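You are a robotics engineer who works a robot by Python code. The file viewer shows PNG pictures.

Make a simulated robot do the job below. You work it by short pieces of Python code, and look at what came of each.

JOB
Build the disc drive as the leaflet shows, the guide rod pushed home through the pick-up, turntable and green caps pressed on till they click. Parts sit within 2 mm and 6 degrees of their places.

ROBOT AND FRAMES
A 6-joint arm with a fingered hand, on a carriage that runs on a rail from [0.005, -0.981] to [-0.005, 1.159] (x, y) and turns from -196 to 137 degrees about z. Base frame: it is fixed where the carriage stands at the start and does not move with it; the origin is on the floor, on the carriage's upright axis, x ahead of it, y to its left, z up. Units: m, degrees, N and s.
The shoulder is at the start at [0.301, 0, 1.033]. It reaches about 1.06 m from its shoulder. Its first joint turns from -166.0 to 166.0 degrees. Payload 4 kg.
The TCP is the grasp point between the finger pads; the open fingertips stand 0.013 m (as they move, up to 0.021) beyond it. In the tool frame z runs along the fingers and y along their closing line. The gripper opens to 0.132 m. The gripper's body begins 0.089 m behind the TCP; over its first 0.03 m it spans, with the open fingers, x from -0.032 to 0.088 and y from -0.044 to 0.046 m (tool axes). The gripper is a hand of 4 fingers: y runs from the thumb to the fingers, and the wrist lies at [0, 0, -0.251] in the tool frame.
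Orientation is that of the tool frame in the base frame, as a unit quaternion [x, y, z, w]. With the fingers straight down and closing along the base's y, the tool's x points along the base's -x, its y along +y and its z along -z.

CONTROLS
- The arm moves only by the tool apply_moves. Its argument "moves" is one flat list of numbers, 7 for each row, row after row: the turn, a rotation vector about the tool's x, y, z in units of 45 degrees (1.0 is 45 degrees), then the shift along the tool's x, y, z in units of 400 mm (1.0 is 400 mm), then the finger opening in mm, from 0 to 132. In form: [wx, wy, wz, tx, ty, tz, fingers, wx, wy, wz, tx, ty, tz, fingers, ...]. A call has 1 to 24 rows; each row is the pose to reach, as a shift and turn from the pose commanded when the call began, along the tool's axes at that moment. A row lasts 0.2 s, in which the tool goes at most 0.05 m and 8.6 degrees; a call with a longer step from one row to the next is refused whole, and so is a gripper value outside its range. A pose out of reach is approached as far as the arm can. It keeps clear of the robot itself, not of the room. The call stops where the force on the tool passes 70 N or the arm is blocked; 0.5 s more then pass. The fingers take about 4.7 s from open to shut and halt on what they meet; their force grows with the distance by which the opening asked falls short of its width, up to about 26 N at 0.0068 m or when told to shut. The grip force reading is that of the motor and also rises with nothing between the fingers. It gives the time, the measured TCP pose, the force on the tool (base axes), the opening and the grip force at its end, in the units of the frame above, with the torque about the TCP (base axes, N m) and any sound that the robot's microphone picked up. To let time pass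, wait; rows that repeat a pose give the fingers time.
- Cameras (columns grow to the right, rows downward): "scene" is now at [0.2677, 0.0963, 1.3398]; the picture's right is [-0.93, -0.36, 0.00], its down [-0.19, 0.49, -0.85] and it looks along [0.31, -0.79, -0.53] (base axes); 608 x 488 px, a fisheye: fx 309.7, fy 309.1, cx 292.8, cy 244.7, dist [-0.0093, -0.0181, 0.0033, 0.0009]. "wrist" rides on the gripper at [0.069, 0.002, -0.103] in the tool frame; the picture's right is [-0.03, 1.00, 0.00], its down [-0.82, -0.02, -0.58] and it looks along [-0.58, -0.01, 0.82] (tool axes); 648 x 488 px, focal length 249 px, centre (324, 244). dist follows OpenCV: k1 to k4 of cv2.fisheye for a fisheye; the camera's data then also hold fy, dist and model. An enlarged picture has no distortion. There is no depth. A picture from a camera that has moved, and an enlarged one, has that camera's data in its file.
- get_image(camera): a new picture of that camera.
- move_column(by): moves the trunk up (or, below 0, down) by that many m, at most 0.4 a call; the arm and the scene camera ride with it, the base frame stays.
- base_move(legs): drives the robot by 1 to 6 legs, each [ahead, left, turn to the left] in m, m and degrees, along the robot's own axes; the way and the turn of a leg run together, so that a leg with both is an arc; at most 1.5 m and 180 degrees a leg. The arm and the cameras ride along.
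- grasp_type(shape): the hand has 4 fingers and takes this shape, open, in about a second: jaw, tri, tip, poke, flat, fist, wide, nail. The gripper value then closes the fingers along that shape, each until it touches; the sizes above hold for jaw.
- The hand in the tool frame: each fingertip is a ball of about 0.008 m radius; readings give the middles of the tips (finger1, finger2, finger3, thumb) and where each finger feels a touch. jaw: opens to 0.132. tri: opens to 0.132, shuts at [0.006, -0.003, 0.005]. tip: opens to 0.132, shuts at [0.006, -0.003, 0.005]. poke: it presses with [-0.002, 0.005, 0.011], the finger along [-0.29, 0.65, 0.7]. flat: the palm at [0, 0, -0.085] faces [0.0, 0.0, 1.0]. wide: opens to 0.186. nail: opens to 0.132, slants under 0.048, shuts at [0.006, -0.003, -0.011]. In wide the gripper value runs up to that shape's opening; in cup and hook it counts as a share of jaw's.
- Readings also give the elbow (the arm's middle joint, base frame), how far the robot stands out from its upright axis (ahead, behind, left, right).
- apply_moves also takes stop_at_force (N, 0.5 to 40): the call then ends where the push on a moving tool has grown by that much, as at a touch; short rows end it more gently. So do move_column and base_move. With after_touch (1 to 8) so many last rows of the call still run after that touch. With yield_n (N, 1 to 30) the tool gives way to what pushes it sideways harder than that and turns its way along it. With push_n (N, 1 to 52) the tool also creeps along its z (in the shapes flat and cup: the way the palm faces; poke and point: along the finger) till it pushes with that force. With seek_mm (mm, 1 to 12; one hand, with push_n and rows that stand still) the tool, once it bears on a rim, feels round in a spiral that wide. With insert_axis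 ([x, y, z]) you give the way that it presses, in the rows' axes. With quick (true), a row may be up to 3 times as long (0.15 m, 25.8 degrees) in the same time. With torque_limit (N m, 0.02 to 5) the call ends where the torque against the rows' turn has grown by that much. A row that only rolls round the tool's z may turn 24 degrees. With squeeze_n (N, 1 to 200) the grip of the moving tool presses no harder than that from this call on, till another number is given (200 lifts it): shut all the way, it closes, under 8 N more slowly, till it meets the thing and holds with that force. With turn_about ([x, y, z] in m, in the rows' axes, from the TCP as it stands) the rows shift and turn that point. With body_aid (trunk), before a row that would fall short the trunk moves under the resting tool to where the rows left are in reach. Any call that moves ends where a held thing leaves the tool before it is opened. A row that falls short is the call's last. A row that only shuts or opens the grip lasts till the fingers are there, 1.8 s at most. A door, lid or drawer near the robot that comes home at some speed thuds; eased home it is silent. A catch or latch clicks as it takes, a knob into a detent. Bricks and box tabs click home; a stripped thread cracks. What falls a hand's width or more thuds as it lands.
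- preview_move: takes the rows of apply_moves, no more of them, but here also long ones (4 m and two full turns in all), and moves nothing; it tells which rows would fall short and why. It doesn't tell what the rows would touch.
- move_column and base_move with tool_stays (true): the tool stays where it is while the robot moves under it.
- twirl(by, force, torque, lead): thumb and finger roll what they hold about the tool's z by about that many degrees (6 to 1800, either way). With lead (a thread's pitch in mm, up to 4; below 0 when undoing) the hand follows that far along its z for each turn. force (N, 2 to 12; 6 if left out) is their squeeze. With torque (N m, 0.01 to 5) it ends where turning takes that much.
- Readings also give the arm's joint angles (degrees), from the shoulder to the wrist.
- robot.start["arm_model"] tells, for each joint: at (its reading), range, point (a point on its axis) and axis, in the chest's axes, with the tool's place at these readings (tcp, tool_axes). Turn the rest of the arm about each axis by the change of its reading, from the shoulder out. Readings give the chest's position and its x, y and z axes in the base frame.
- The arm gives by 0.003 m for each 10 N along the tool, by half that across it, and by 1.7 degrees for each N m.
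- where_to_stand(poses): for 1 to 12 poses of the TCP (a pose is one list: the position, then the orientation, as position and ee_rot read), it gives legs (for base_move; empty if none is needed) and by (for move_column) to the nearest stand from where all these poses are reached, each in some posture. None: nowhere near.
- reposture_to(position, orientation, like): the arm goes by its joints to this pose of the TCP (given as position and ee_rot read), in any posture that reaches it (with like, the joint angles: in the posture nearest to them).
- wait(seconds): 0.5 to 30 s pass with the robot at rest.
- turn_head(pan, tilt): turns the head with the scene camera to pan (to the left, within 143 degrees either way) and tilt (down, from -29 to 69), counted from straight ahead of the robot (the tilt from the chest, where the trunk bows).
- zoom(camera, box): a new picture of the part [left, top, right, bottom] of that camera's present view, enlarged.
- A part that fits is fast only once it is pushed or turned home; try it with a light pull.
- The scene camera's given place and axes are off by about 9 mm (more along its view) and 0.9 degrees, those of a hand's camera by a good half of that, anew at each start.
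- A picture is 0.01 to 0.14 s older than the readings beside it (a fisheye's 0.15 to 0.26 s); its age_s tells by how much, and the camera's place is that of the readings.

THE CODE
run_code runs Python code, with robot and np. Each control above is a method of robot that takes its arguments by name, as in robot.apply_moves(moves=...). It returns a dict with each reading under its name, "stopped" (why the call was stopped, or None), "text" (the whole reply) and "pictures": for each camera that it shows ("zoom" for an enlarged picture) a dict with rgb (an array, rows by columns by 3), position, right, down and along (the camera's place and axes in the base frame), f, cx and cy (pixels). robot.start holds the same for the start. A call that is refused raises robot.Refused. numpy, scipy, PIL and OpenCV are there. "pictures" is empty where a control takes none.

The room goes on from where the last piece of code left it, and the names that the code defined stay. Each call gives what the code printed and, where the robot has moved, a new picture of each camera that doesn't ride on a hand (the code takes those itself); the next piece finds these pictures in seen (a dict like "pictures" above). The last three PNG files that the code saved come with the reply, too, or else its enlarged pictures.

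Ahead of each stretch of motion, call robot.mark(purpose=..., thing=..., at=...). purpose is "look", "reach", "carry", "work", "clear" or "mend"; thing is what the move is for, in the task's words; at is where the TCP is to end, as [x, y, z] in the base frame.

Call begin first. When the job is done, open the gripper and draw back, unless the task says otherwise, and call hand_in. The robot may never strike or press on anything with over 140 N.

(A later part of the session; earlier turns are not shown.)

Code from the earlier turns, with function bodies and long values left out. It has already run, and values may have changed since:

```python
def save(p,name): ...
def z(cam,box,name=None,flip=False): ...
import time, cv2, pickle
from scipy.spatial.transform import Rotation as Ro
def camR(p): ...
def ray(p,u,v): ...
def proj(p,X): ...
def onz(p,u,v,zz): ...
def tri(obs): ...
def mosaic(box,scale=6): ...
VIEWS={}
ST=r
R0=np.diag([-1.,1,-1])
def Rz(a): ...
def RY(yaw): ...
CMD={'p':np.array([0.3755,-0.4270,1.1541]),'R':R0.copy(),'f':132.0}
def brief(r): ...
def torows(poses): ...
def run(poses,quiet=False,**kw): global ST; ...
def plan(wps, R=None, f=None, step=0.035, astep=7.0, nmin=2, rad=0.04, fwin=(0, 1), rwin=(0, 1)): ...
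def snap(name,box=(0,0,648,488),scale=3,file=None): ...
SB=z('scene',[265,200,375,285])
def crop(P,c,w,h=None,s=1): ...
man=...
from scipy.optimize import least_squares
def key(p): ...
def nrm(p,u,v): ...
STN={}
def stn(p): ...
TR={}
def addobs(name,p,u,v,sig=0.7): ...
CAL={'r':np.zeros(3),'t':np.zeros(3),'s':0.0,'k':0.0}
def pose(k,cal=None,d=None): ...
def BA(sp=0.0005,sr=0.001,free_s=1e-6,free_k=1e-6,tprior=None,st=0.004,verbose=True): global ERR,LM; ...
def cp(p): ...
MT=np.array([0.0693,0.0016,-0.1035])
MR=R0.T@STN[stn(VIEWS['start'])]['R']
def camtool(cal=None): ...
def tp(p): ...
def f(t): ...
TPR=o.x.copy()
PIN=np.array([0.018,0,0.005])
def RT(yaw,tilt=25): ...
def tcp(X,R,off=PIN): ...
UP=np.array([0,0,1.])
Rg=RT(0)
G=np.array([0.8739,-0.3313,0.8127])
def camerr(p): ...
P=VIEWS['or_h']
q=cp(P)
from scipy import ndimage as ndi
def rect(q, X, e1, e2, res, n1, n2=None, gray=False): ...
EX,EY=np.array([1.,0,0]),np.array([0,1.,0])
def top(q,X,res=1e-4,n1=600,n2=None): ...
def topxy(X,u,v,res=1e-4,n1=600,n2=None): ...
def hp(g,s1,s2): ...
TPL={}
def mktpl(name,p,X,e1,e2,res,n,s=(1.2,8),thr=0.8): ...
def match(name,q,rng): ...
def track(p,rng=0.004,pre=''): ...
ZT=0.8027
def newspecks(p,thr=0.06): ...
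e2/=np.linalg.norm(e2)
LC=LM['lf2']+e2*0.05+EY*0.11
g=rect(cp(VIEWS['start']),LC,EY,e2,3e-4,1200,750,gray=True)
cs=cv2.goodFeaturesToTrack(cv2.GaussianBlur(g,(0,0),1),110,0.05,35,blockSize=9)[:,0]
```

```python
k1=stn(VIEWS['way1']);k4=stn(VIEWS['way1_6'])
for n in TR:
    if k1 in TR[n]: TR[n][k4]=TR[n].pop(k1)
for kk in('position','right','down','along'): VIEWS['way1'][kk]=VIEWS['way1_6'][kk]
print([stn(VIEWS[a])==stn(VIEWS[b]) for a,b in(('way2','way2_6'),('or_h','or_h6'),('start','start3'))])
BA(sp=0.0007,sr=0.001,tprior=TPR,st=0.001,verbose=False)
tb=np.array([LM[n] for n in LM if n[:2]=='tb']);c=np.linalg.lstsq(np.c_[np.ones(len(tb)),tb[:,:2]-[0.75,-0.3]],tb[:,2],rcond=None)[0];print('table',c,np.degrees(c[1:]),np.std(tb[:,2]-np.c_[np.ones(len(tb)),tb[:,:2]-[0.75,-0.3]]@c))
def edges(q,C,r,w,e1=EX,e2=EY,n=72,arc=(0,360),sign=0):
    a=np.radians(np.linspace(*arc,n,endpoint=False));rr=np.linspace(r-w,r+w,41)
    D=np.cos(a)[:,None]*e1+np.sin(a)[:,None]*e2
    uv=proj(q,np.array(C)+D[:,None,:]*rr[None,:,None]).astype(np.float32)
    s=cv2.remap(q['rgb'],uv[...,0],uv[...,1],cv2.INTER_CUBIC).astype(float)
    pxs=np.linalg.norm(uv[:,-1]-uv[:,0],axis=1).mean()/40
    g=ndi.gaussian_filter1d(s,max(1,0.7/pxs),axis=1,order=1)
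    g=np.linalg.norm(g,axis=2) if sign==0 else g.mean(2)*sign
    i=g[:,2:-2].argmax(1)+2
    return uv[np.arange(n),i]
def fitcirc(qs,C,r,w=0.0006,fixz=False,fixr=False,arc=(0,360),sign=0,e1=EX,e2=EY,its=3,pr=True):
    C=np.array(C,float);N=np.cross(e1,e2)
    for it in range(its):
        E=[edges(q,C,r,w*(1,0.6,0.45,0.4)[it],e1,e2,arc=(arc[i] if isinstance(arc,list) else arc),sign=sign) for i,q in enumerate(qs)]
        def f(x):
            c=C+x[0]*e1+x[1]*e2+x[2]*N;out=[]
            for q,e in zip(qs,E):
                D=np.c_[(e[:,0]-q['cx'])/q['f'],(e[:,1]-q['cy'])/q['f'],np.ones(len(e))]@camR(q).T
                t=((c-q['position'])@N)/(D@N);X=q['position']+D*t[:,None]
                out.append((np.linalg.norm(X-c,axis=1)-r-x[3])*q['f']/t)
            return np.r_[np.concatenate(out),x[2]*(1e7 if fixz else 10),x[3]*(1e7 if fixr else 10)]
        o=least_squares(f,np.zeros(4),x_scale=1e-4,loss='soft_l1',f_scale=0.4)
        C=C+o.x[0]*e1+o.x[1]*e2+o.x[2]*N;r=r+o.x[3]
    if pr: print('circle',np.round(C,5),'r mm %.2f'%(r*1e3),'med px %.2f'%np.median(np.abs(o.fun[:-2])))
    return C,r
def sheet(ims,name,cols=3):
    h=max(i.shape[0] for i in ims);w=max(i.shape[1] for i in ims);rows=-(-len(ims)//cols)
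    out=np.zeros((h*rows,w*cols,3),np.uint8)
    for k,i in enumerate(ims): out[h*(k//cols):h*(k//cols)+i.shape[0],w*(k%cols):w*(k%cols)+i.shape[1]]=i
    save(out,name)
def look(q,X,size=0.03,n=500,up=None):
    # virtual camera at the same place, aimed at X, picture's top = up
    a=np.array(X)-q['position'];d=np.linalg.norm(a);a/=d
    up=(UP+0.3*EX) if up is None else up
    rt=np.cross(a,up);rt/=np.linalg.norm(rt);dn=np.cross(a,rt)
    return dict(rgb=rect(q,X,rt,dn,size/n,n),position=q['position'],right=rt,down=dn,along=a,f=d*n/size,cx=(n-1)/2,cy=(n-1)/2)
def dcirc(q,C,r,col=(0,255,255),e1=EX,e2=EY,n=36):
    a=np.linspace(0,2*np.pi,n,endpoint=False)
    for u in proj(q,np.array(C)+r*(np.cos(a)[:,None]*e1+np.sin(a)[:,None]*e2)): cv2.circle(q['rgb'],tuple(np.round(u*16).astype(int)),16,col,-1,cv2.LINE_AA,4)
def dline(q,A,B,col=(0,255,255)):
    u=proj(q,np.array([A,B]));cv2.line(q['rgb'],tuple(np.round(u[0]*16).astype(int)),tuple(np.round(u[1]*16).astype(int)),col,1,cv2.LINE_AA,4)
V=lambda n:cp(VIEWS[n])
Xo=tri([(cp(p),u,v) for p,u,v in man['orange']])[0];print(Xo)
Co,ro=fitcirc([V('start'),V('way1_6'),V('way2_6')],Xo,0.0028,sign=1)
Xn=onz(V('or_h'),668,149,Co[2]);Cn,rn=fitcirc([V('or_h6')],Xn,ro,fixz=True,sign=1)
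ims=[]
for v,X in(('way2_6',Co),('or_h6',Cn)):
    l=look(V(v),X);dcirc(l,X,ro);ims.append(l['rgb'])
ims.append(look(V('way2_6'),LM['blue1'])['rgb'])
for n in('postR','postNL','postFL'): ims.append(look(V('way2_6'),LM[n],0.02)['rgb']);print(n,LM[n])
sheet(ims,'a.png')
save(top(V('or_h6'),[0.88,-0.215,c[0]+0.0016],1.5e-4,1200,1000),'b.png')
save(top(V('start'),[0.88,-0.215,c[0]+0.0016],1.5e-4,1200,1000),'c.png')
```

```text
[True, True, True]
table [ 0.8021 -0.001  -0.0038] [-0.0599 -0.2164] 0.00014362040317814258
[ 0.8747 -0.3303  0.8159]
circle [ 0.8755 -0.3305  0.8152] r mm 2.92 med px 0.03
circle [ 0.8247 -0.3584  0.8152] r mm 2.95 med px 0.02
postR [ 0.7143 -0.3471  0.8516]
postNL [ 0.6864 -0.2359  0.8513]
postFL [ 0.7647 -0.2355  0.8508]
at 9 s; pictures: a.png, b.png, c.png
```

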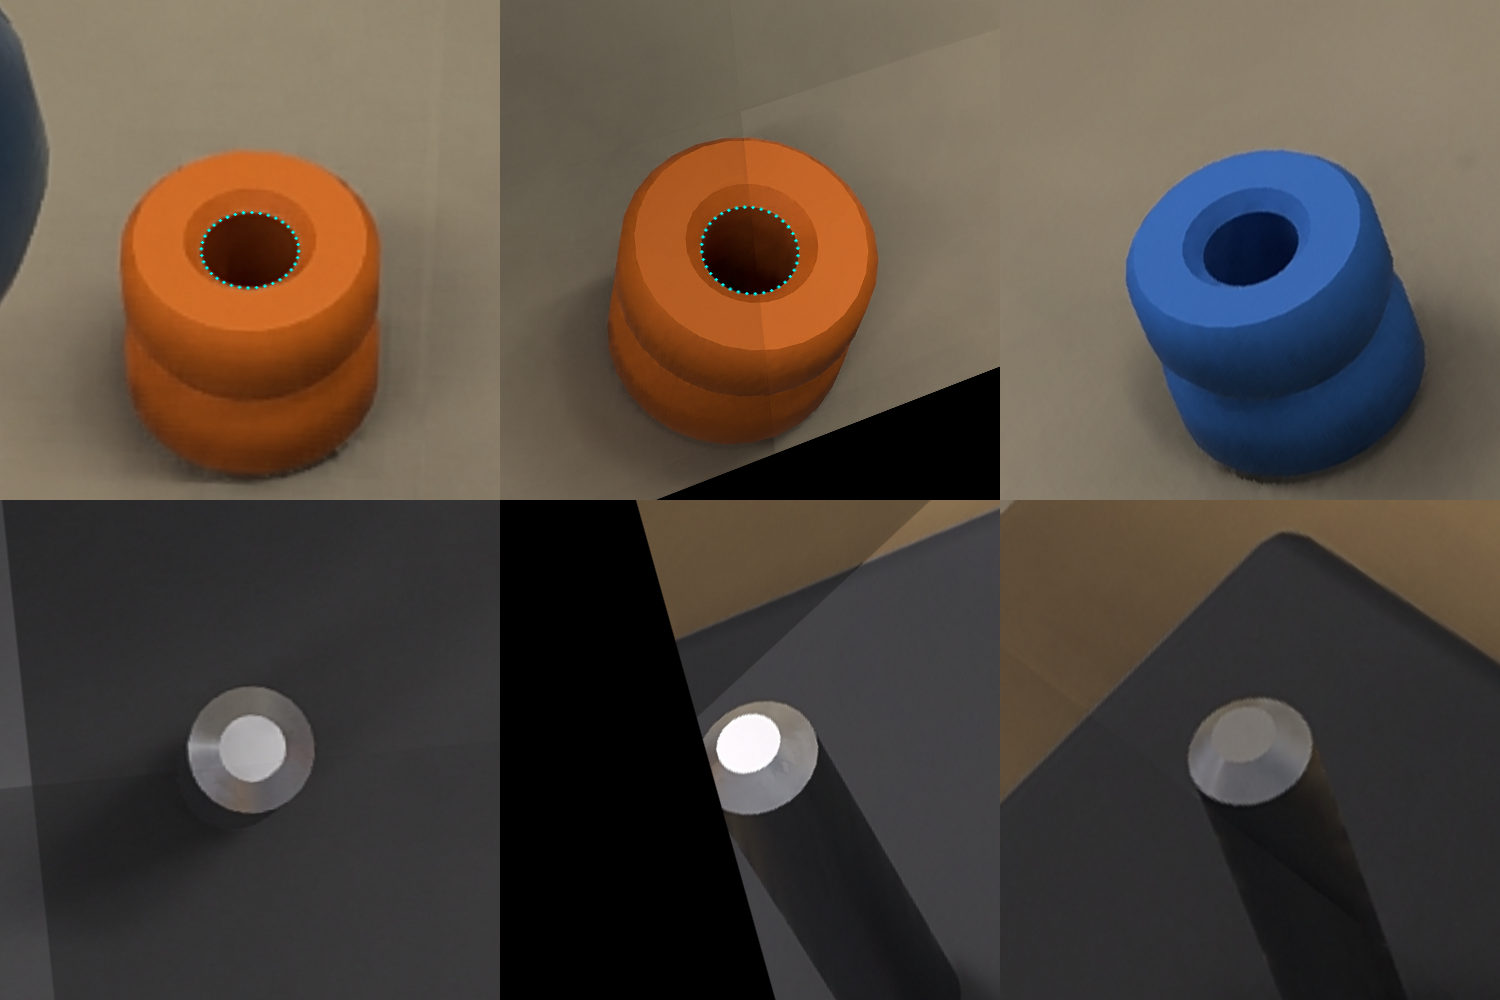

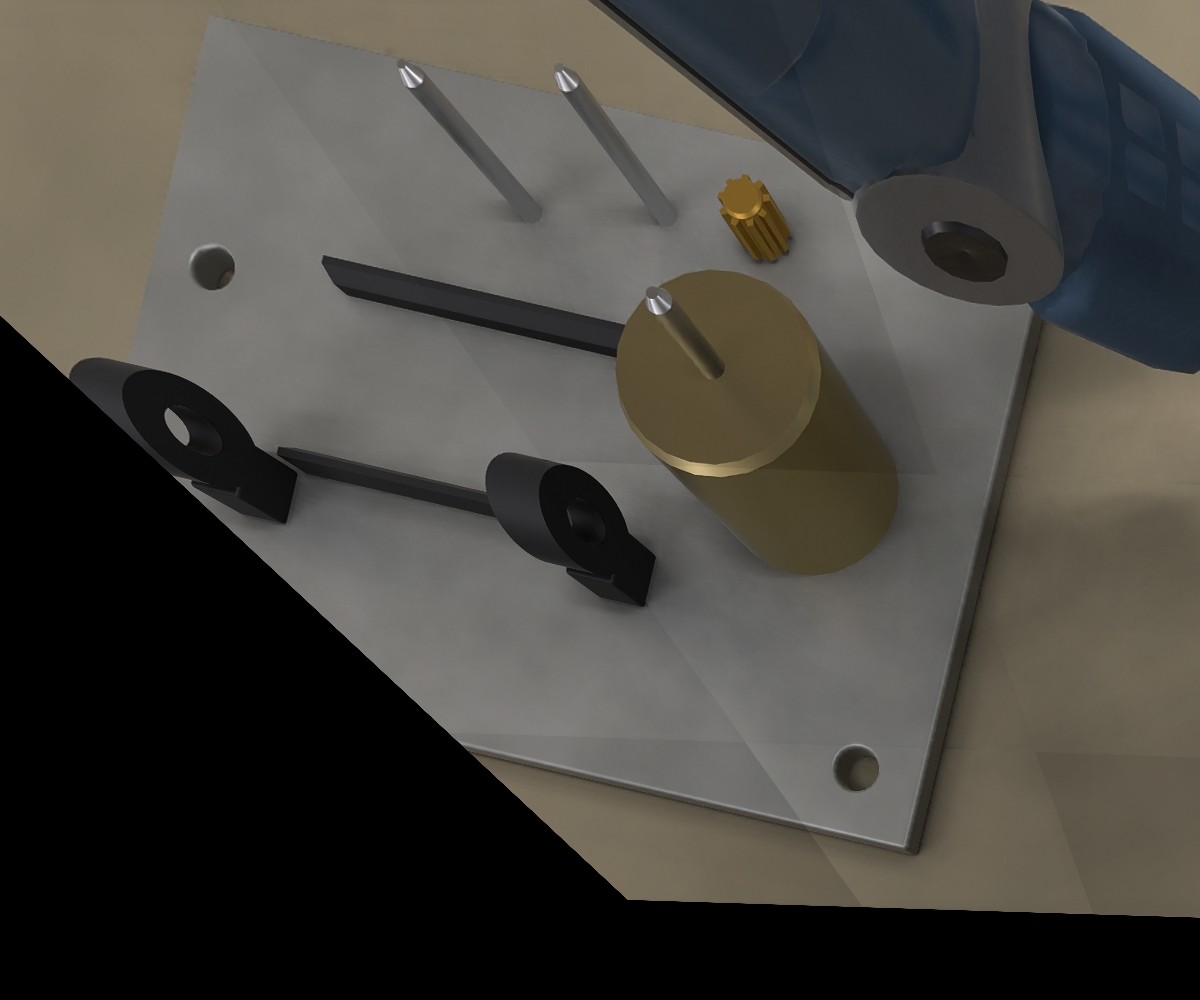

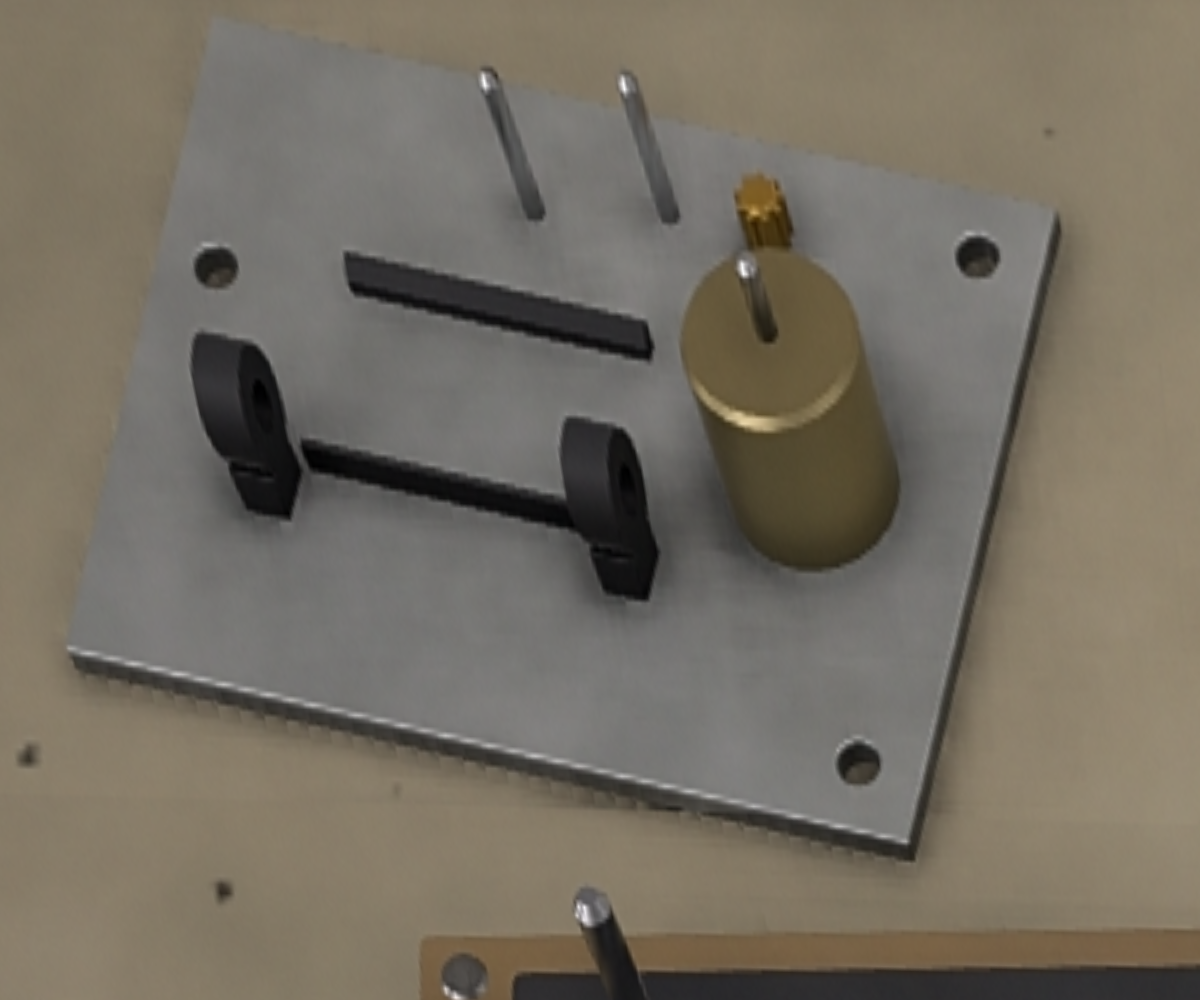

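```python
import inspect
def BA(sp=0.0007,sr=0.001,tprior=None,st=0.001,verbose=True,only=None):
    names=[n for n in TR if len(TR[n])>1]
    def good(n):
        cs=np.array([STN[k]['c'] for k in TR[n]]);return np.ptp(cs,axis=0).max()>0.06
    names=[n for n in names if good(n)]
    keys=sorted({k for n in names for k in TR[n]},key=lambda k:STN[k]['n']);ki={k:i for i,k in enumerate(keys)}
    I=[];J=[];U=[];S=[]
    for i,n in enumerate(names):
        for k,(u,s) in TR[n].items(): I.append(i);J.append(ki[k]);U.append(u);S.append(s*0.5)
    I,J,U,S=map(np.array,(I,J,U,S));tp_=TPR if tprior is None else tprior
    istb=np.array([n[:2]=='tb' for n in names]);C0=np.array([STN[k]['c'] for k in keys]);Rs=np.array([STN[k]['R'] for k in keys])
    def model(x):
        d=x[6:].reshape(-1,6)
        C=(C0+Rs@x[3:6]+d[:,3:])[J];Rm=(Ro.from_rotvec(d[:,:3]).as_matrix()@Rs@Ro.from_rotvec(x[:3]).as_matrix())[J]
        D=np.einsum('nij,nj->ni',Rm,np.c_[U,np.ones(len(U))]);D/=np.linalg.norm(D,axis=1,keepdims=True);w=1/S**2
        for it in range(2):
            M=(np.eye(3)-D[:,:,None]*D[:,None,:])*w[:,None,None]
            Am=np.zeros((len(names),3,3));b=np.zeros((len(names),3));np.add.at(Am,I,M);np.add.at(b,I,np.einsum('nij,nj->ni',M,C))
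            X=np.linalg.solve(Am+1e-9*np.eye(3),b[...,None])[...,0];w=1/(S*np.linalg.norm(X[I]-C,axis=1))**2
        c=np.einsum('nji,nj->ni',Rm,X[I]-C);return X,(c[:,:2]/c[:,2:]-U)/S[:,None]
    def res(x):
        X,e=model(x);n=np.linalg.norm(e,axis=1,keepdims=True)+1e-9;e=e/n*np.sqrt(4*np.log1p(n*n/4));d=x[6:].reshape(-1,6)
        dz=(X[istb,2]-X[istb,2].mean())/0.0003;dz=np.sign(dz)*np.sqrt(4*np.log1p(dz*dz/4))
        return np.r_[e.ravel(),dz,x[:3]/0.015,(x[3:6]-tp_)/st,(d[:,:3]/sr).ravel(),(d[:,3:]/sp).ravel()]
    o=least_squares(res,np.r_[CAL['r'],CAL['t'],np.concatenate([STN[k]['d'] for k in keys])],x_scale=1e-3,max_nfev=15);x=o.x
    CAL.update(r=x[:3],t=x[3:6])
    for i,k in enumerate(keys): STN[k]['d']=x[6+6*i:12+6*i]
    X,e=model(x);global LM,ERR,ZT
    LM=dict(zip(names,X));en=np.linalg.norm(e,axis=1);ERR={n:en[I==i].max() for i,n in enumerate(names)};ZT=float(np.median(X[istb,2]))
    sd=np.sqrt(np.diag(np.linalg.pinv(o.jac.T@o.jac)))
    print('cost',round(o.cost,1),'nobs',len(I),'med',np.median(en).round(2),'r deg',np.degrees(x[:3]),'+-',np.degrees(sd[:3]),'t(tool) mm',MR@x[3:6]*1e3,'+-',sd[3:6]*1e3,'ZT',round(ZT,5))
    if verbose:
        for i,k in enumerate(keys): print('  st',STN[k]['n'],(J==i).sum(),np.degrees(STN[k]['d'][:3]).round(3),(STN[k]['d'][3:]*1e3).round(2))
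def pnp(p):
    k=stn(p);ns=[n for n in TR if k in TR[n] and n in LM]
    X=np.array([LM[n] for n in ns]);U=np.array([TR[n][k][0] for n in ns]);S=np.array([TR[n][k][1] for n in ns])
    def f(d):
        c,R=pose(k,None,d);x=(X-c)@R;return np.r_[((x[:,:2]/x[:,2:]-U)/S[:,None]).ravel(),d[:3]/0.002,d[3:]/0.0015]
    o=least_squares(f,np.zeros(6),x_scale=1e-3,loss='soft_l1');o=least_squares(f,o.x,x_scale=1e-3,loss='cauchy',f_scale=1.5);STN[k]['d']=o.x
    e=np.linalg.norm(o.fun[:-6].reshape(-1,2),axis=1)
    for n,ee in zip(ns,e):
        if ee>6: TR[n].pop(k)
    return 'n %d out %d med %.2f d %s %s'%(len(ns),(e>6).sum(),np.median(e),np.degrees(o.x[:3]).round(2),(o.x[3:]*1e3).round(1))
def toolpose(name):
    c,R=pose(stn(VIEWS[name]));ct,Rt=camtool();Rw=R@Rt.T;return c-Rw@ct,Rw
def settle():
    a=None
    for i in range(8):
        b=key(robot.get_image(camera='wrist')['pictures']['wrist'])
        if a==b: return
        a=b;time.sleep(0.3)
    print('still moving')
def station(name,box=(5,0,643,400),file=None):
    settle();P=snap(name,box,6);n=track(P);s=pnp(P);p,R=toolpose(name)
    print(name,n,s,'| tcp-cmd mm',np.round((p-CMD['p'])*1e3,2),'rot',Ro.from_matrix(R@CMD['R'].T).as_rotvec(degrees=True).round(2))
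    if file: save(cv2.resize(P['rgb'],None,fx=0.4,fy=0.4,interpolation=cv2.INTER_AREA),file)
    return cp(P)
BA()
Co,ro=fitcirc([V('start'),V('way1_6'),V('way2_6')],Co,0.0029,sign=1)
Cn,rn=fitcirc([V('or_h6')],onz(V('or_h'),668,149,Co[2]),ro,fixz=True,sign=1)
Rg=RT(0,15);G=np.r_[Cn[:2],ZT+0.0105]
robot.mark(purpose='reach',thing='orange damper',at=tcp(G,Rg).tolist())
r=run(plan([tcp(G+UP*0.03,Rg),tcp(G+UP*0.006,Rg)],R=Rg,step=0.014,rad=0.015,rwin=(0,0.7)))
q=station('or_g0',file='a.png')
```

```text
cost 34.0 nobs 286 med 0.17 r deg [-0.5176 -0.272   0.297 ] +- [0.0474 0.0661 0.0764] t(tool) mm [-1.483   4.4326  6.7804] +- [0.9999 0.9262 0.8908] ZT 0.80229
  st 0 103 [-0.018  0.019 -0.003] [-0.32 -0.02 -0.44]
  st 2 75 [0.012 0.03  0.078] [ 0.76  1.01 -0.14]
  st 3 46 [ 0.042 -0.035 -0.059] [-0.19 -0.95  0.4 ]
  st 4 62 [-0.008 -0.016 -0.005] [-0.26 -0.05  0.18]
circle [ 0.8768 -0.3301  0.8144] r mm 2.93 med px 0.08
circle [ 0.8255 -0.3583  0.8144] r mm 2.98 med px 0.02
t 10.6 pos [0.842, -0.3584, 0.8274] err(mm) [ 0.4 -0.1 -0.9] rot err [ 0.1  -0.17  0.13] F [-0.5, -0.6, -0.4] T [0.02, -0.04, 0.02] open 0.0282 gf 0.1 stopped None
    fingertips: [[0.0182, 0.0214, 0.0046], [-0.0181, 0.022, 0.0057], [-0.0183, -0.0225, 0.0043], [0.0172, -0.0221, 0.0052]]
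    joint angles: [37.1, 41.9, 0.0, 95.8, 17.8, 31.4, -141.5]
    joints allow a turn about the tool's z of: [310.0, -30.0]
or_g0 {'tb': 3, 'lf': 33} n 36 out 0 med 0.36 d [ 0.14 -0.05 -0.04] [-0.1  0.3 -0. ] | tcp-cmd mm [-0.78 -0.13 -0.69] rot [ 0.12 -0.11  0.08]
at 11 s; pictures: scene, a.png
```

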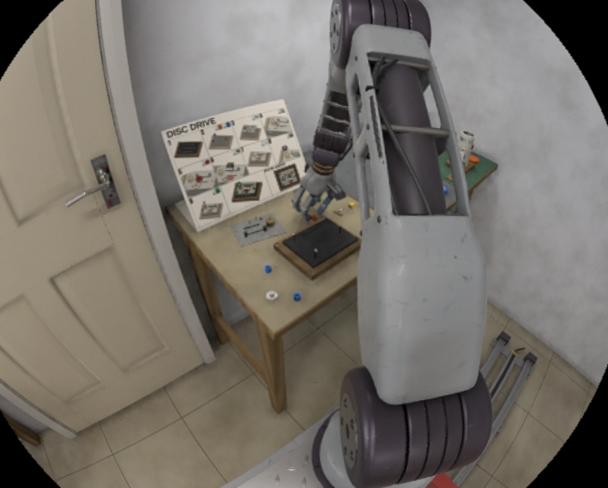

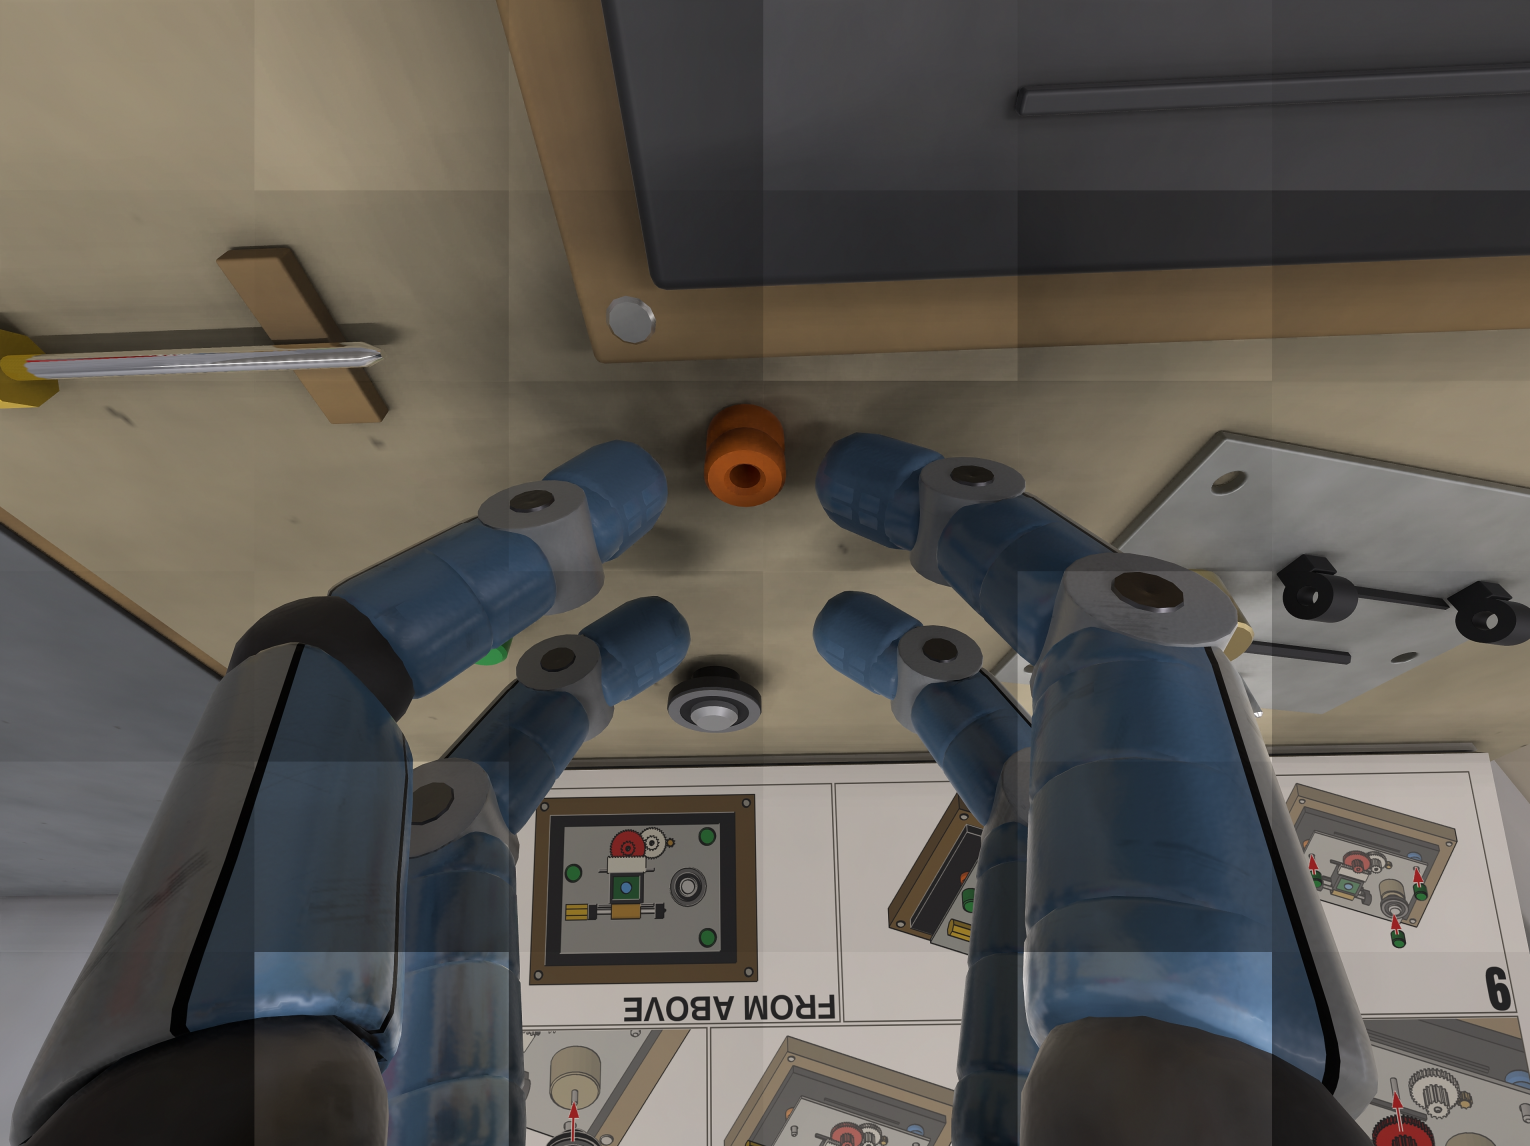

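```python
def mosaic(box,scale=6):
    w=648/scale;h=488/scale;ov=2
    ref=robot.get_image(camera='wrist')['pictures']['wrist']['rgb'].astype(np.float32)
    nx=max(1,int(np.ceil((box[2]-box[0]-ov)/(w-ov)-1e-6)));ny=max(1,int(np.ceil((box[3]-box[1]-ov)/(h-ov)-1e-6)))
    W=nx*(w-ov)+ov;H=ny*(h-ov)+ov
    x0=max(0,min((box[0]+box[2]-W)/2,648-W));y0=max(0,min((box[1]+box[3]-H)/2,488-H))
    out=np.zeros((int(min(H,488)*scale)-2,int(min(W,648)*scale)-2,3),np.uint8);P=None
    for j in range(ny):
        for i in range(nx):
            l=min(x0+i*(w-ov),648-w);t=min(y0+j*(h-ov),488-h)
            p=robot.zoom(camera='wrist',box=[l,t,l+w,t+h])['pictures']['zoom']
            if P is None: P=dict(p)
            if key(p)!=key(P): print('pose changed in mosaic')
            s=P['f']/p['f'];A=np.array([[s,0,P['cx']-s*p['cx']],[0,s,P['cy']-s*p['cy']]])
            g=ref[int(round(t)):int(round(t+h)),int(round(l)):int(round(l+w))].mean((0,1))/p['rgb'].mean((0,1))
            im=cv2.warpAffine(np.clip(p['rgb']*g,0,255).astype(np.uint8),A,(out.shape[1],out.shape[0]),flags=cv2.INTER_CUBIC,borderMode=cv2.BORDER_REPLICATE)
            m=cv2.warpAffine(np.ones(p['rgb'].shape[:2],np.uint8),A,(out.shape[1],out.shape[0]),flags=cv2.INTER_NEAREST)>0
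            out[m]=im[m]
    P['rgb']=out
    return P
def line(d,n,f=None):
    f=CMD['f'] if f is None else f
    return [(CMD['p']+np.array(d)*k/n,CMD['R'],f) for k in range(1,n+1)]
def steps(ds,dirn=-UP,f=None):
    f=CMD['f'] if f is None else f
    return [(CMD['p']+np.array(dirn)*d*1e-3,CMD['R'],f) for d in np.cumsum(ds)]
p0=CMD['p'].copy()
r=run(steps([2,2,1.5,1,1,1,1,1,1]),stop_at_force=2.5)
q=station('or_t',file='a.png');p,R=toolpose('or_t');print('pinch above table',(p+R@PIN)-np.r_[Cn[:2],ZT],p-p0)
```

```text
t 12.3 pos [0.8413, -0.3575, 0.8205] err(mm) [0. 0. 0.] rot err [ 0.11 -0.17  0.01] F [0.2, 0.3, 0.5] T [-0.02, 0.02, -0.01] open 0.028 gf 0.0 stopped stopped in row 6: the force on the tool changed by as much as was asked; the commanded pose now lies on the row's line, as far along as the tool got
    fingertips: [[0.0182, 0.0214, 0.0046], [-0.0181, 0.022, 0.0057], [-0.0183, -0.0225, 0.0043], [0.0172, -0.0221, 0.0052]]
    joint angles: [37.1, 42.4, 0.0, 95.9, 18.0, 30.9, -141.7]
    joints allow a turn about the tool's z of: [310.0, -30.0]
    stopped in row 6: the force on the tool changed by as much as was asked; the commanded pose now lies on the row's line, as far along as the tool got
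or_t {'tb': 3, 'lf': 30} n 33 out 0 med 0.37 d [0.1  0.09 0.04] [-0.6  0.5 -0.8] | tcp-cmd mm [-0.44 -0.94  1.83] rot [ 0.1  -0.09  0.07]
pinch above table [-0.0007 -0.0001  0.0105] [-0.0007 -0.0001 -0.006 ]
at 12 s; pictures: scene, a.png
```

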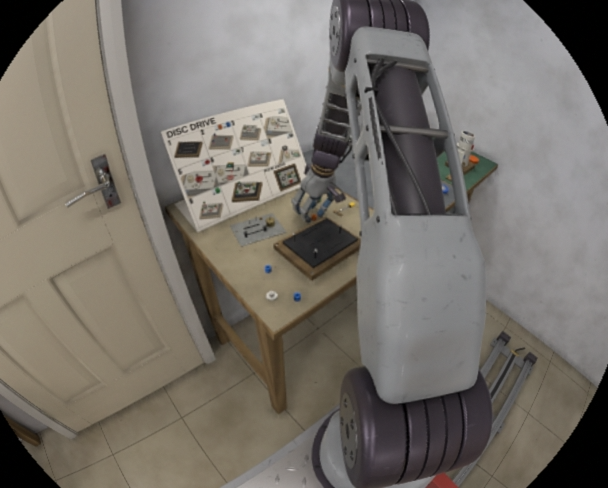

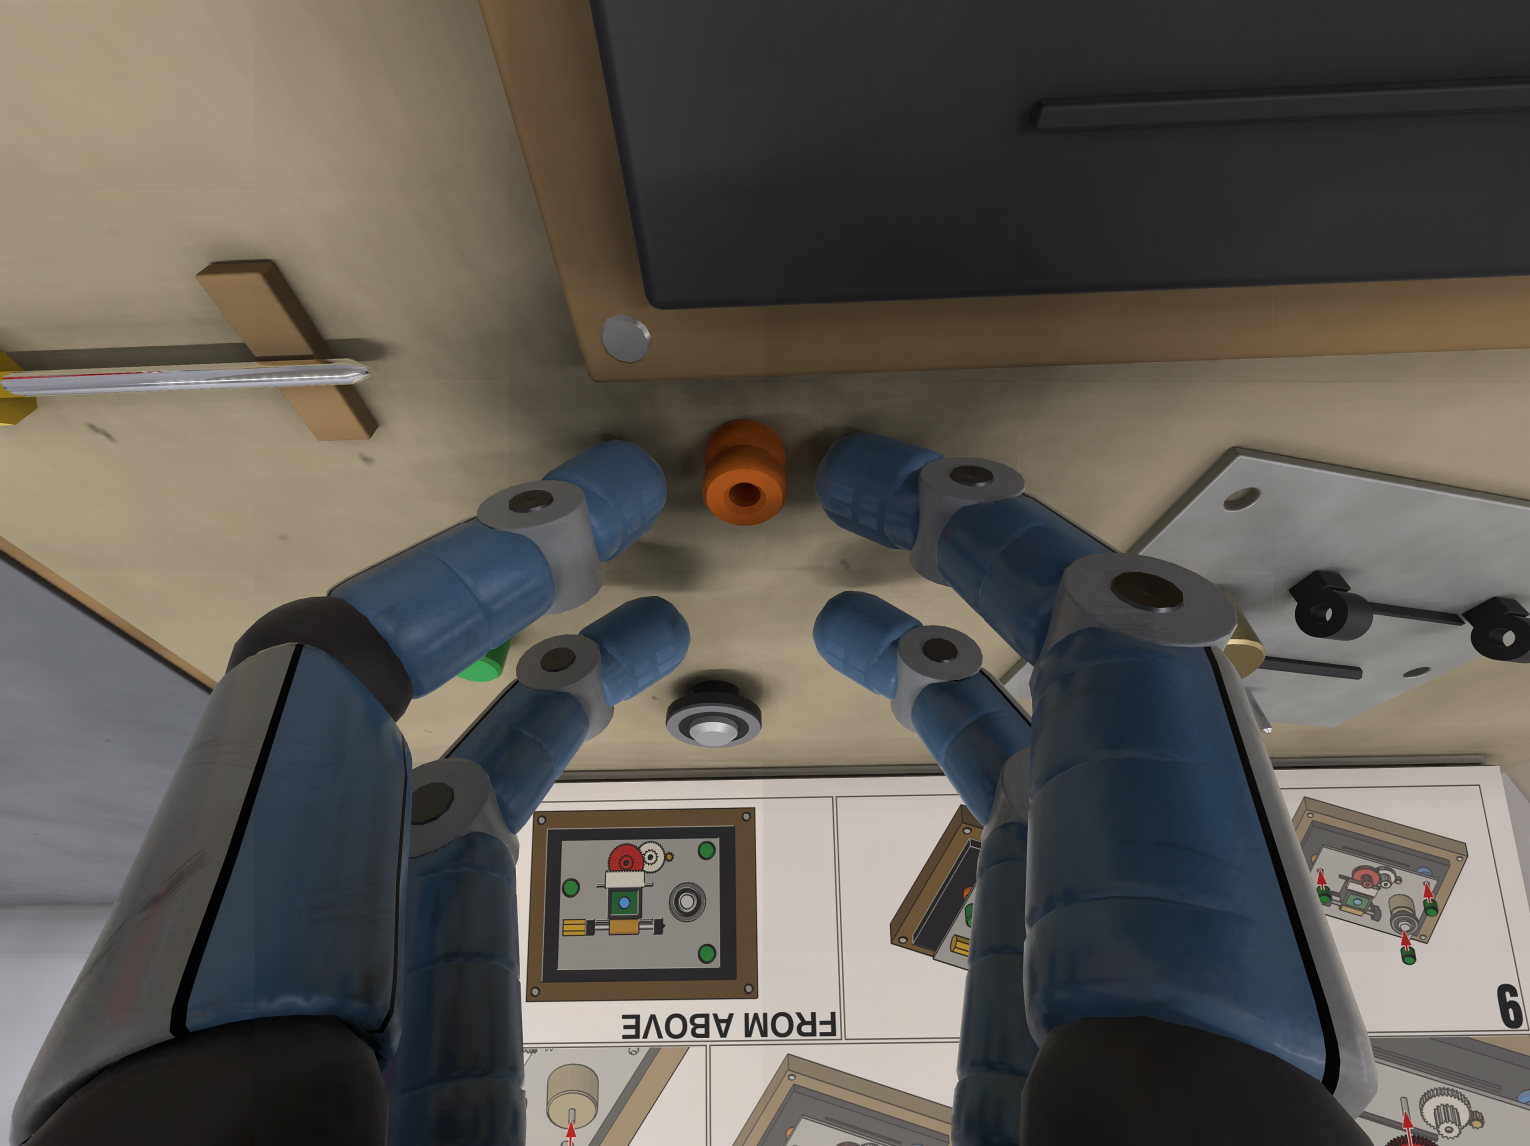

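```python
CMD['p']=p0-UP*0.0053
TPR=MR.T@np.array([0.0002,0.0045,0.0044])
BA(st=0.0004)
def offs(name):
    p,R=toolpose(name);return p-VIEWS[name]['cmd']['p']
VIEWS['or_t']['cmd']=dict(CMD)
for n in('start','way1_6','way2_6','or_h6','or_g0','or_t'): print(n,offs(n)*1e3,(np.array(VIEWS[n]['st']['position'])-toolpose(n)[0])*1e3)
p,R=toolpose('or_t');print((p+R@PIN)[2]-ZT)
r=run([(CMD['p']+UP*0.001,CMD['R'],22),(CMD['p']+UP*0.001,CMD['R'],0)],squeeze_n=10)
q=station('or_g',file='a.png')
```

```text
cost 54.5 nobs 355 med 0.23 r deg [-0.4994 -0.2924  0.3602] +- [0.0432 0.0616 0.0673] t(tool) mm [0.0832 4.4997 4.4764] +- [0.4    0.3947 0.3904] ZT 0.80446
  st 0 103 [-0.038  0.014  0.01 ] [-0.44  0.12 -0.58]
  st 2 75 [-0.012  0.027  0.088] [ 0.56  0.81 -0.32]
  st 3 46 [-0.017 -0.049 -0.07 ] [ 0.4  -1.2   1.04]
  st 4 62 [-0.029 -0.02   0.006] [-0.42 -0.15  0.01]
  st 5 36 [ 0.088 -0.059 -0.049] [0.22 0.1  0.28]
  st 6 33 [0.044 0.085 0.034] [-0.31  0.32 -0.44]
Traceback (most recent call last):
  File "code22", line 7, in <module>
    for n in('start','way1_6','way2_6','or_h6','or_g0','or_t'): print(n,offs(n)*1e3,(np.array(VIEWS[n]['st']['position'])-toolpose(n)[0])*1e3)
                                                                        ~~~~^^^
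  File "code22", line 5, in offs
    p,R=toolpose(name);return p-VIEWS[name]['cmd']['p']
                                ~~~~~~~~~~~^^^^^^^
KeyError: 'cmd'
at 12 s; pictures: none, as the robot has not moved
```

```python
for n in('way1_6','way2_6','or_h6','or_g0','or_t'): print(n,offs(n)*1e3,(np.array(VIEWS[n]['st']['position'])-toolpose(n)[0])*1e3)
p,R=toolpose('or_t');print((p+R@PIN)[2]-ZT)
r=run([(CMD['p']+UP*0.001,CMD['R'],22),(CMD['p']+UP*0.001,CMD['R'],0)],squeeze_n=10)
q=station('or_g',file='a.png')
```

```text
way1_6 [-0.2524 -0.7509 -0.3005] [ 0.5524  0.3509 -0.2995]
way2_6 [ 0.2693 -0.9821 -0.9454] [1.6307 0.2821 0.0454]
or_h6 [0.5082 0.2994 0.5087] [ 0.9913  0.5006 -0.7473]
or_g0 [-0.4867 -0.3969 -0.3581] [ 0.8994  0.2959 -0.5237]
or_t [-0.4306 -0.4082 -0.3183] [ 0.1433  1.2071 -2.1635]
0.00869369893691696
t 14.9 pos [0.8418, -0.3585, 0.8237] err(mm) [ 0.2 -0.2 -0.3] rot err [ 0.1  -0.17  0.13] F [0.8, 0.3, -0.8] T [0.0, 0.01, 0.01] open 0.005 gf 9.6 stopped None
    fingertips: [[0.0183, 0.0121, 0.0048], [-0.0179, 0.0051, 0.0063], [-0.0181, -0.0052, 0.0056], [0.0184, -0.0131, 0.0045]]
    touch: [[0.0179, 0.0062, 0.0055], -, -, [0.0196, -0.0077, 0.0054]]
    joint angles: [37.1, 42.3, 0.0, 95.9, 18.0, 31.0, -141.7]
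    joints allow a turn about the tool's z of: [310.0, -30.0]
or_g {'tb': 2, 'lf': 25} n 27 out 0 med 0.27 d [ 0.03  0.09 -0.06] [-0.1  0.3 -0.7] | tcp-cmd mm [-0.41 -0.45 -0.35] rot [ 0.05 -0.13  0.07]
at 15 s; pictures: scene, a.png
```

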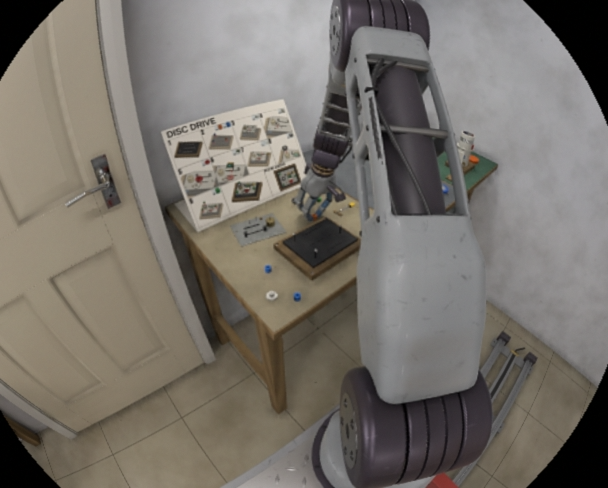

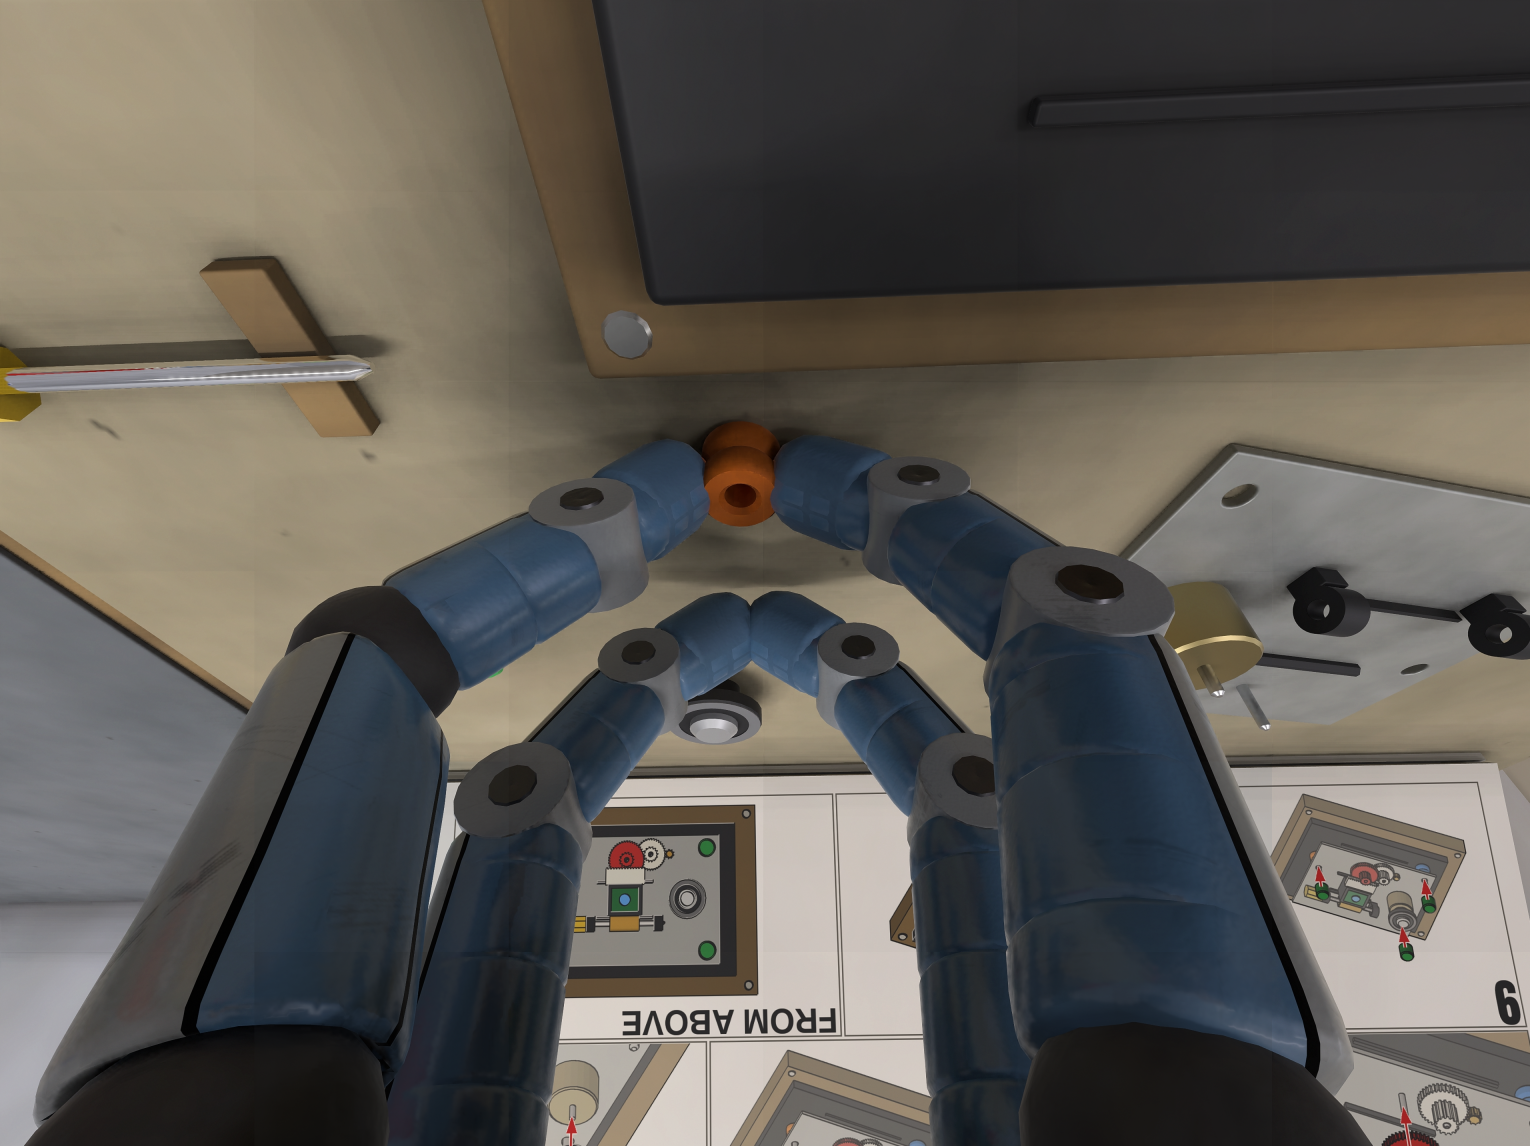

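```python
def axR(a): return Ro.from_rotvec([a[0],a[1],0]).as_matrix()
def fitrev(qs,B,model,a0=(0,0),sz=0.0003,sa=0.2,w=0.0007,pr=True,zref=None):
    # B: middle of the bottom; model: (r,h,(a0,a1) counted from the direction toward the camera,sign)
    x=np.r_[B,a0];zref=B[2] if zref is None else zref
    for it in range(4):
        Rm=axR(x[3:]);E=[]
        for q in qs:
            d=q['position']-x[:3];az=np.degrees(np.arctan2(d[1],d[0]))
            for r,h,arc,sg in model:
                e=edges(q,x[:3]+Rm[:,2]*h,r,w*(1,0.7,0.5,0.4)[it],Rm[:,0],Rm[:,1],n=max(8,int((arc[1]-arc[0])/5)),arc=(az+arc[0],az+arc[1]),sign=sg)
                E.append((q,r,h,np.c_[(e[:,0]-q['cx'])/q['f'],(e[:,1]-q['cy'])/q['f'],np.ones(len(e))]@camR(q).T))
        def f(y,sep=False):
            Rm=axR(y[3:]);N=Rm[:,2];out=[]
            for q,r,h,D in E:
                c=y[:3]+N*h;t=((c-q['position'])@N)/(D@N);X=q['position']+D*t[:,None];out.append((np.linalg.norm(X-c,axis=1)-r)*q['f']/t)
            if sep: return out
            e=np.concatenate(out);e=np.sign(e)*np.sqrt(np.log1p(e*e/0.5))*0.6
            return np.r_[e,(y[2]-zref)/sz,y[3:]/sa]
        x=least_squares(f,x,x_scale=[1e-4]*3+[0.01]*2).x
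    if pr: print('bottom',np.round(x[:3]*1e3,2),'tilt deg',np.degrees(x[3:]).round(2),'med px',[round(float(np.median(np.abs(e))),2) for e in f(x,True)])
    return x[:3],x[3:]
def showrev(q,B,a,model,size=0.035,n=500,hc=0.007):
    Rm=axR(a);l=look(q,B+Rm[:,2]*hc,size,n)
    for r,h,arc,sg in model: dcirc(l,B+Rm[:,2]*h,r,e1=Rm[:,0],e2=Rm[:,1],n=24)
    return l
def hfit(q,C,h0,r,arc,sign=0,w=0.0008):
    # height of a circle of radius r on the upright axis through C, from an arc
    d=q['position']-C;az=np.degrees(np.arctan2(d[1],d[0]));h=h0
    for it in range(3):
        e=edges(q,C+UP*h,r,w*(1,.7,.5)[it],arc=(az+arc[0],az+arc[1]),sign=sign,n=30)
        h=least_squares(lambda x:[(np.linalg.norm(onz(q,*u,C[2]+x[0])[:2]-C[:2])-r)*1e4 for u in e],[h],x_scale=1e-4,loss='soft_l1').x[0]
    return h
Cn,rn=fitcirc([V('or_h6'),V('or_g0'),V('or_t')],onz(V('or_h'),668,149,ZT+0.0121),0.00295,sign=1);print(Cn[2]-ZT)
Ct,rt=fitcirc([V('or_h6'),V('or_g0'),V('or_t')],Cn+UP*0.001,0.0069,w=0.0004,arc=(100,260));print(Ct[2]-ZT)
Cc,rc=fitcirc([V('or_h6'),V('or_g0'),V('or_t')],Cn+UP*0.001,0.0039,w=0.0003,arc=(-120,120));print(Cc[2]-ZT)
B0=np.r_[Cn[:2],ZT]
hb=hfit(V('or_t'),B0,0.0005,0.0074,(-45,45));print(hb)
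DM=[(rn,Cn[2]-ZT,(0,360),1),(rc,Cc[2]-ZT,(70,290),0),(0.0074,hb,(-45,45),0),(0.0074,hfit(V('or_t'),B0,0.0124,0.0074,(135,225)),(135,225),0)];print(DM)
Bt,at=fitrev([V('or_t')],B0,DM)
P=VIEWS['or_g'];Bg,ag=fitrev([V('or_g')],onz(V('or_g'),740/0.4,495/0.4,Cn[2])-UP*DM[0][1],DM)
ims=[showrev(V('or_t'),Bt,at,DM)['rgb'],showrev(V('or_g'),Bg,ag,DM)['rgb']]
POST={}
for n,vs in(('postR',('start','way1_6','way2_6')),('postNL',('start','way1_6','way2_6')),('postFL',('start','way2_6'))):
    POST[n],rr=fitcirc([V(v) for v in vs],LM[n]-UP*0.0005,0.0025,w=0.0005,sign=-1)
    l=look(V('way2_6'),POST[n],0.02);dcirc(l,POST[n],rr);ims.append(l['rgb'])
l=look(V('start'),POST[n],0.02);dcirc(l,POST[n],rr);ims.append(l['rgb'])
sheet(ims,'a.png')
```

```text
circle [ 0.8233 -0.3582  0.8175] r mm 2.95 med px 0.17
0.0130033365759753
circle [ 0.8233 -0.3582  0.8185] r mm 6.98 med px 0.25
0.014020354497923715
circle [ 0.8233 -0.3582  0.8185] r mm 3.96 med px 0.24
0.014026243528391102
0.00026598696114214006
[(np.float64(0.0029471851086438025), np.float64(0.0130033365759753), (0, 360), 1), (np.float64(0.003964323794587006), np.float64(0.014026243528391102), (70, 290), 0), (0.0074, np.float64(0.00026598696114214006), (-45, 45), 0), (0.0074, np.float64(0.013535047287973445), (135, 225), 0)]
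bottom [ 823.51 -358.23  804.3 ] tilt deg [ 0.03 -0.41] med px [0.19, 0.19, 0.48, 0.35]
bottom [ 823.83 -359.04  805.15] tilt deg [ 0.22 -0.43] med px [0.19, 0.19, 0.53, 0.37]
circle [ 0.7128 -0.3468  0.8538] r mm 2.53 med px 0.13
circle [ 0.6855 -0.2358  0.8538] r mm 2.51 med px 0.19
circle [ 0.7637 -0.235   0.8531] r mm 2.54 med px 0.10
at 15 s; pictures: a.png
```

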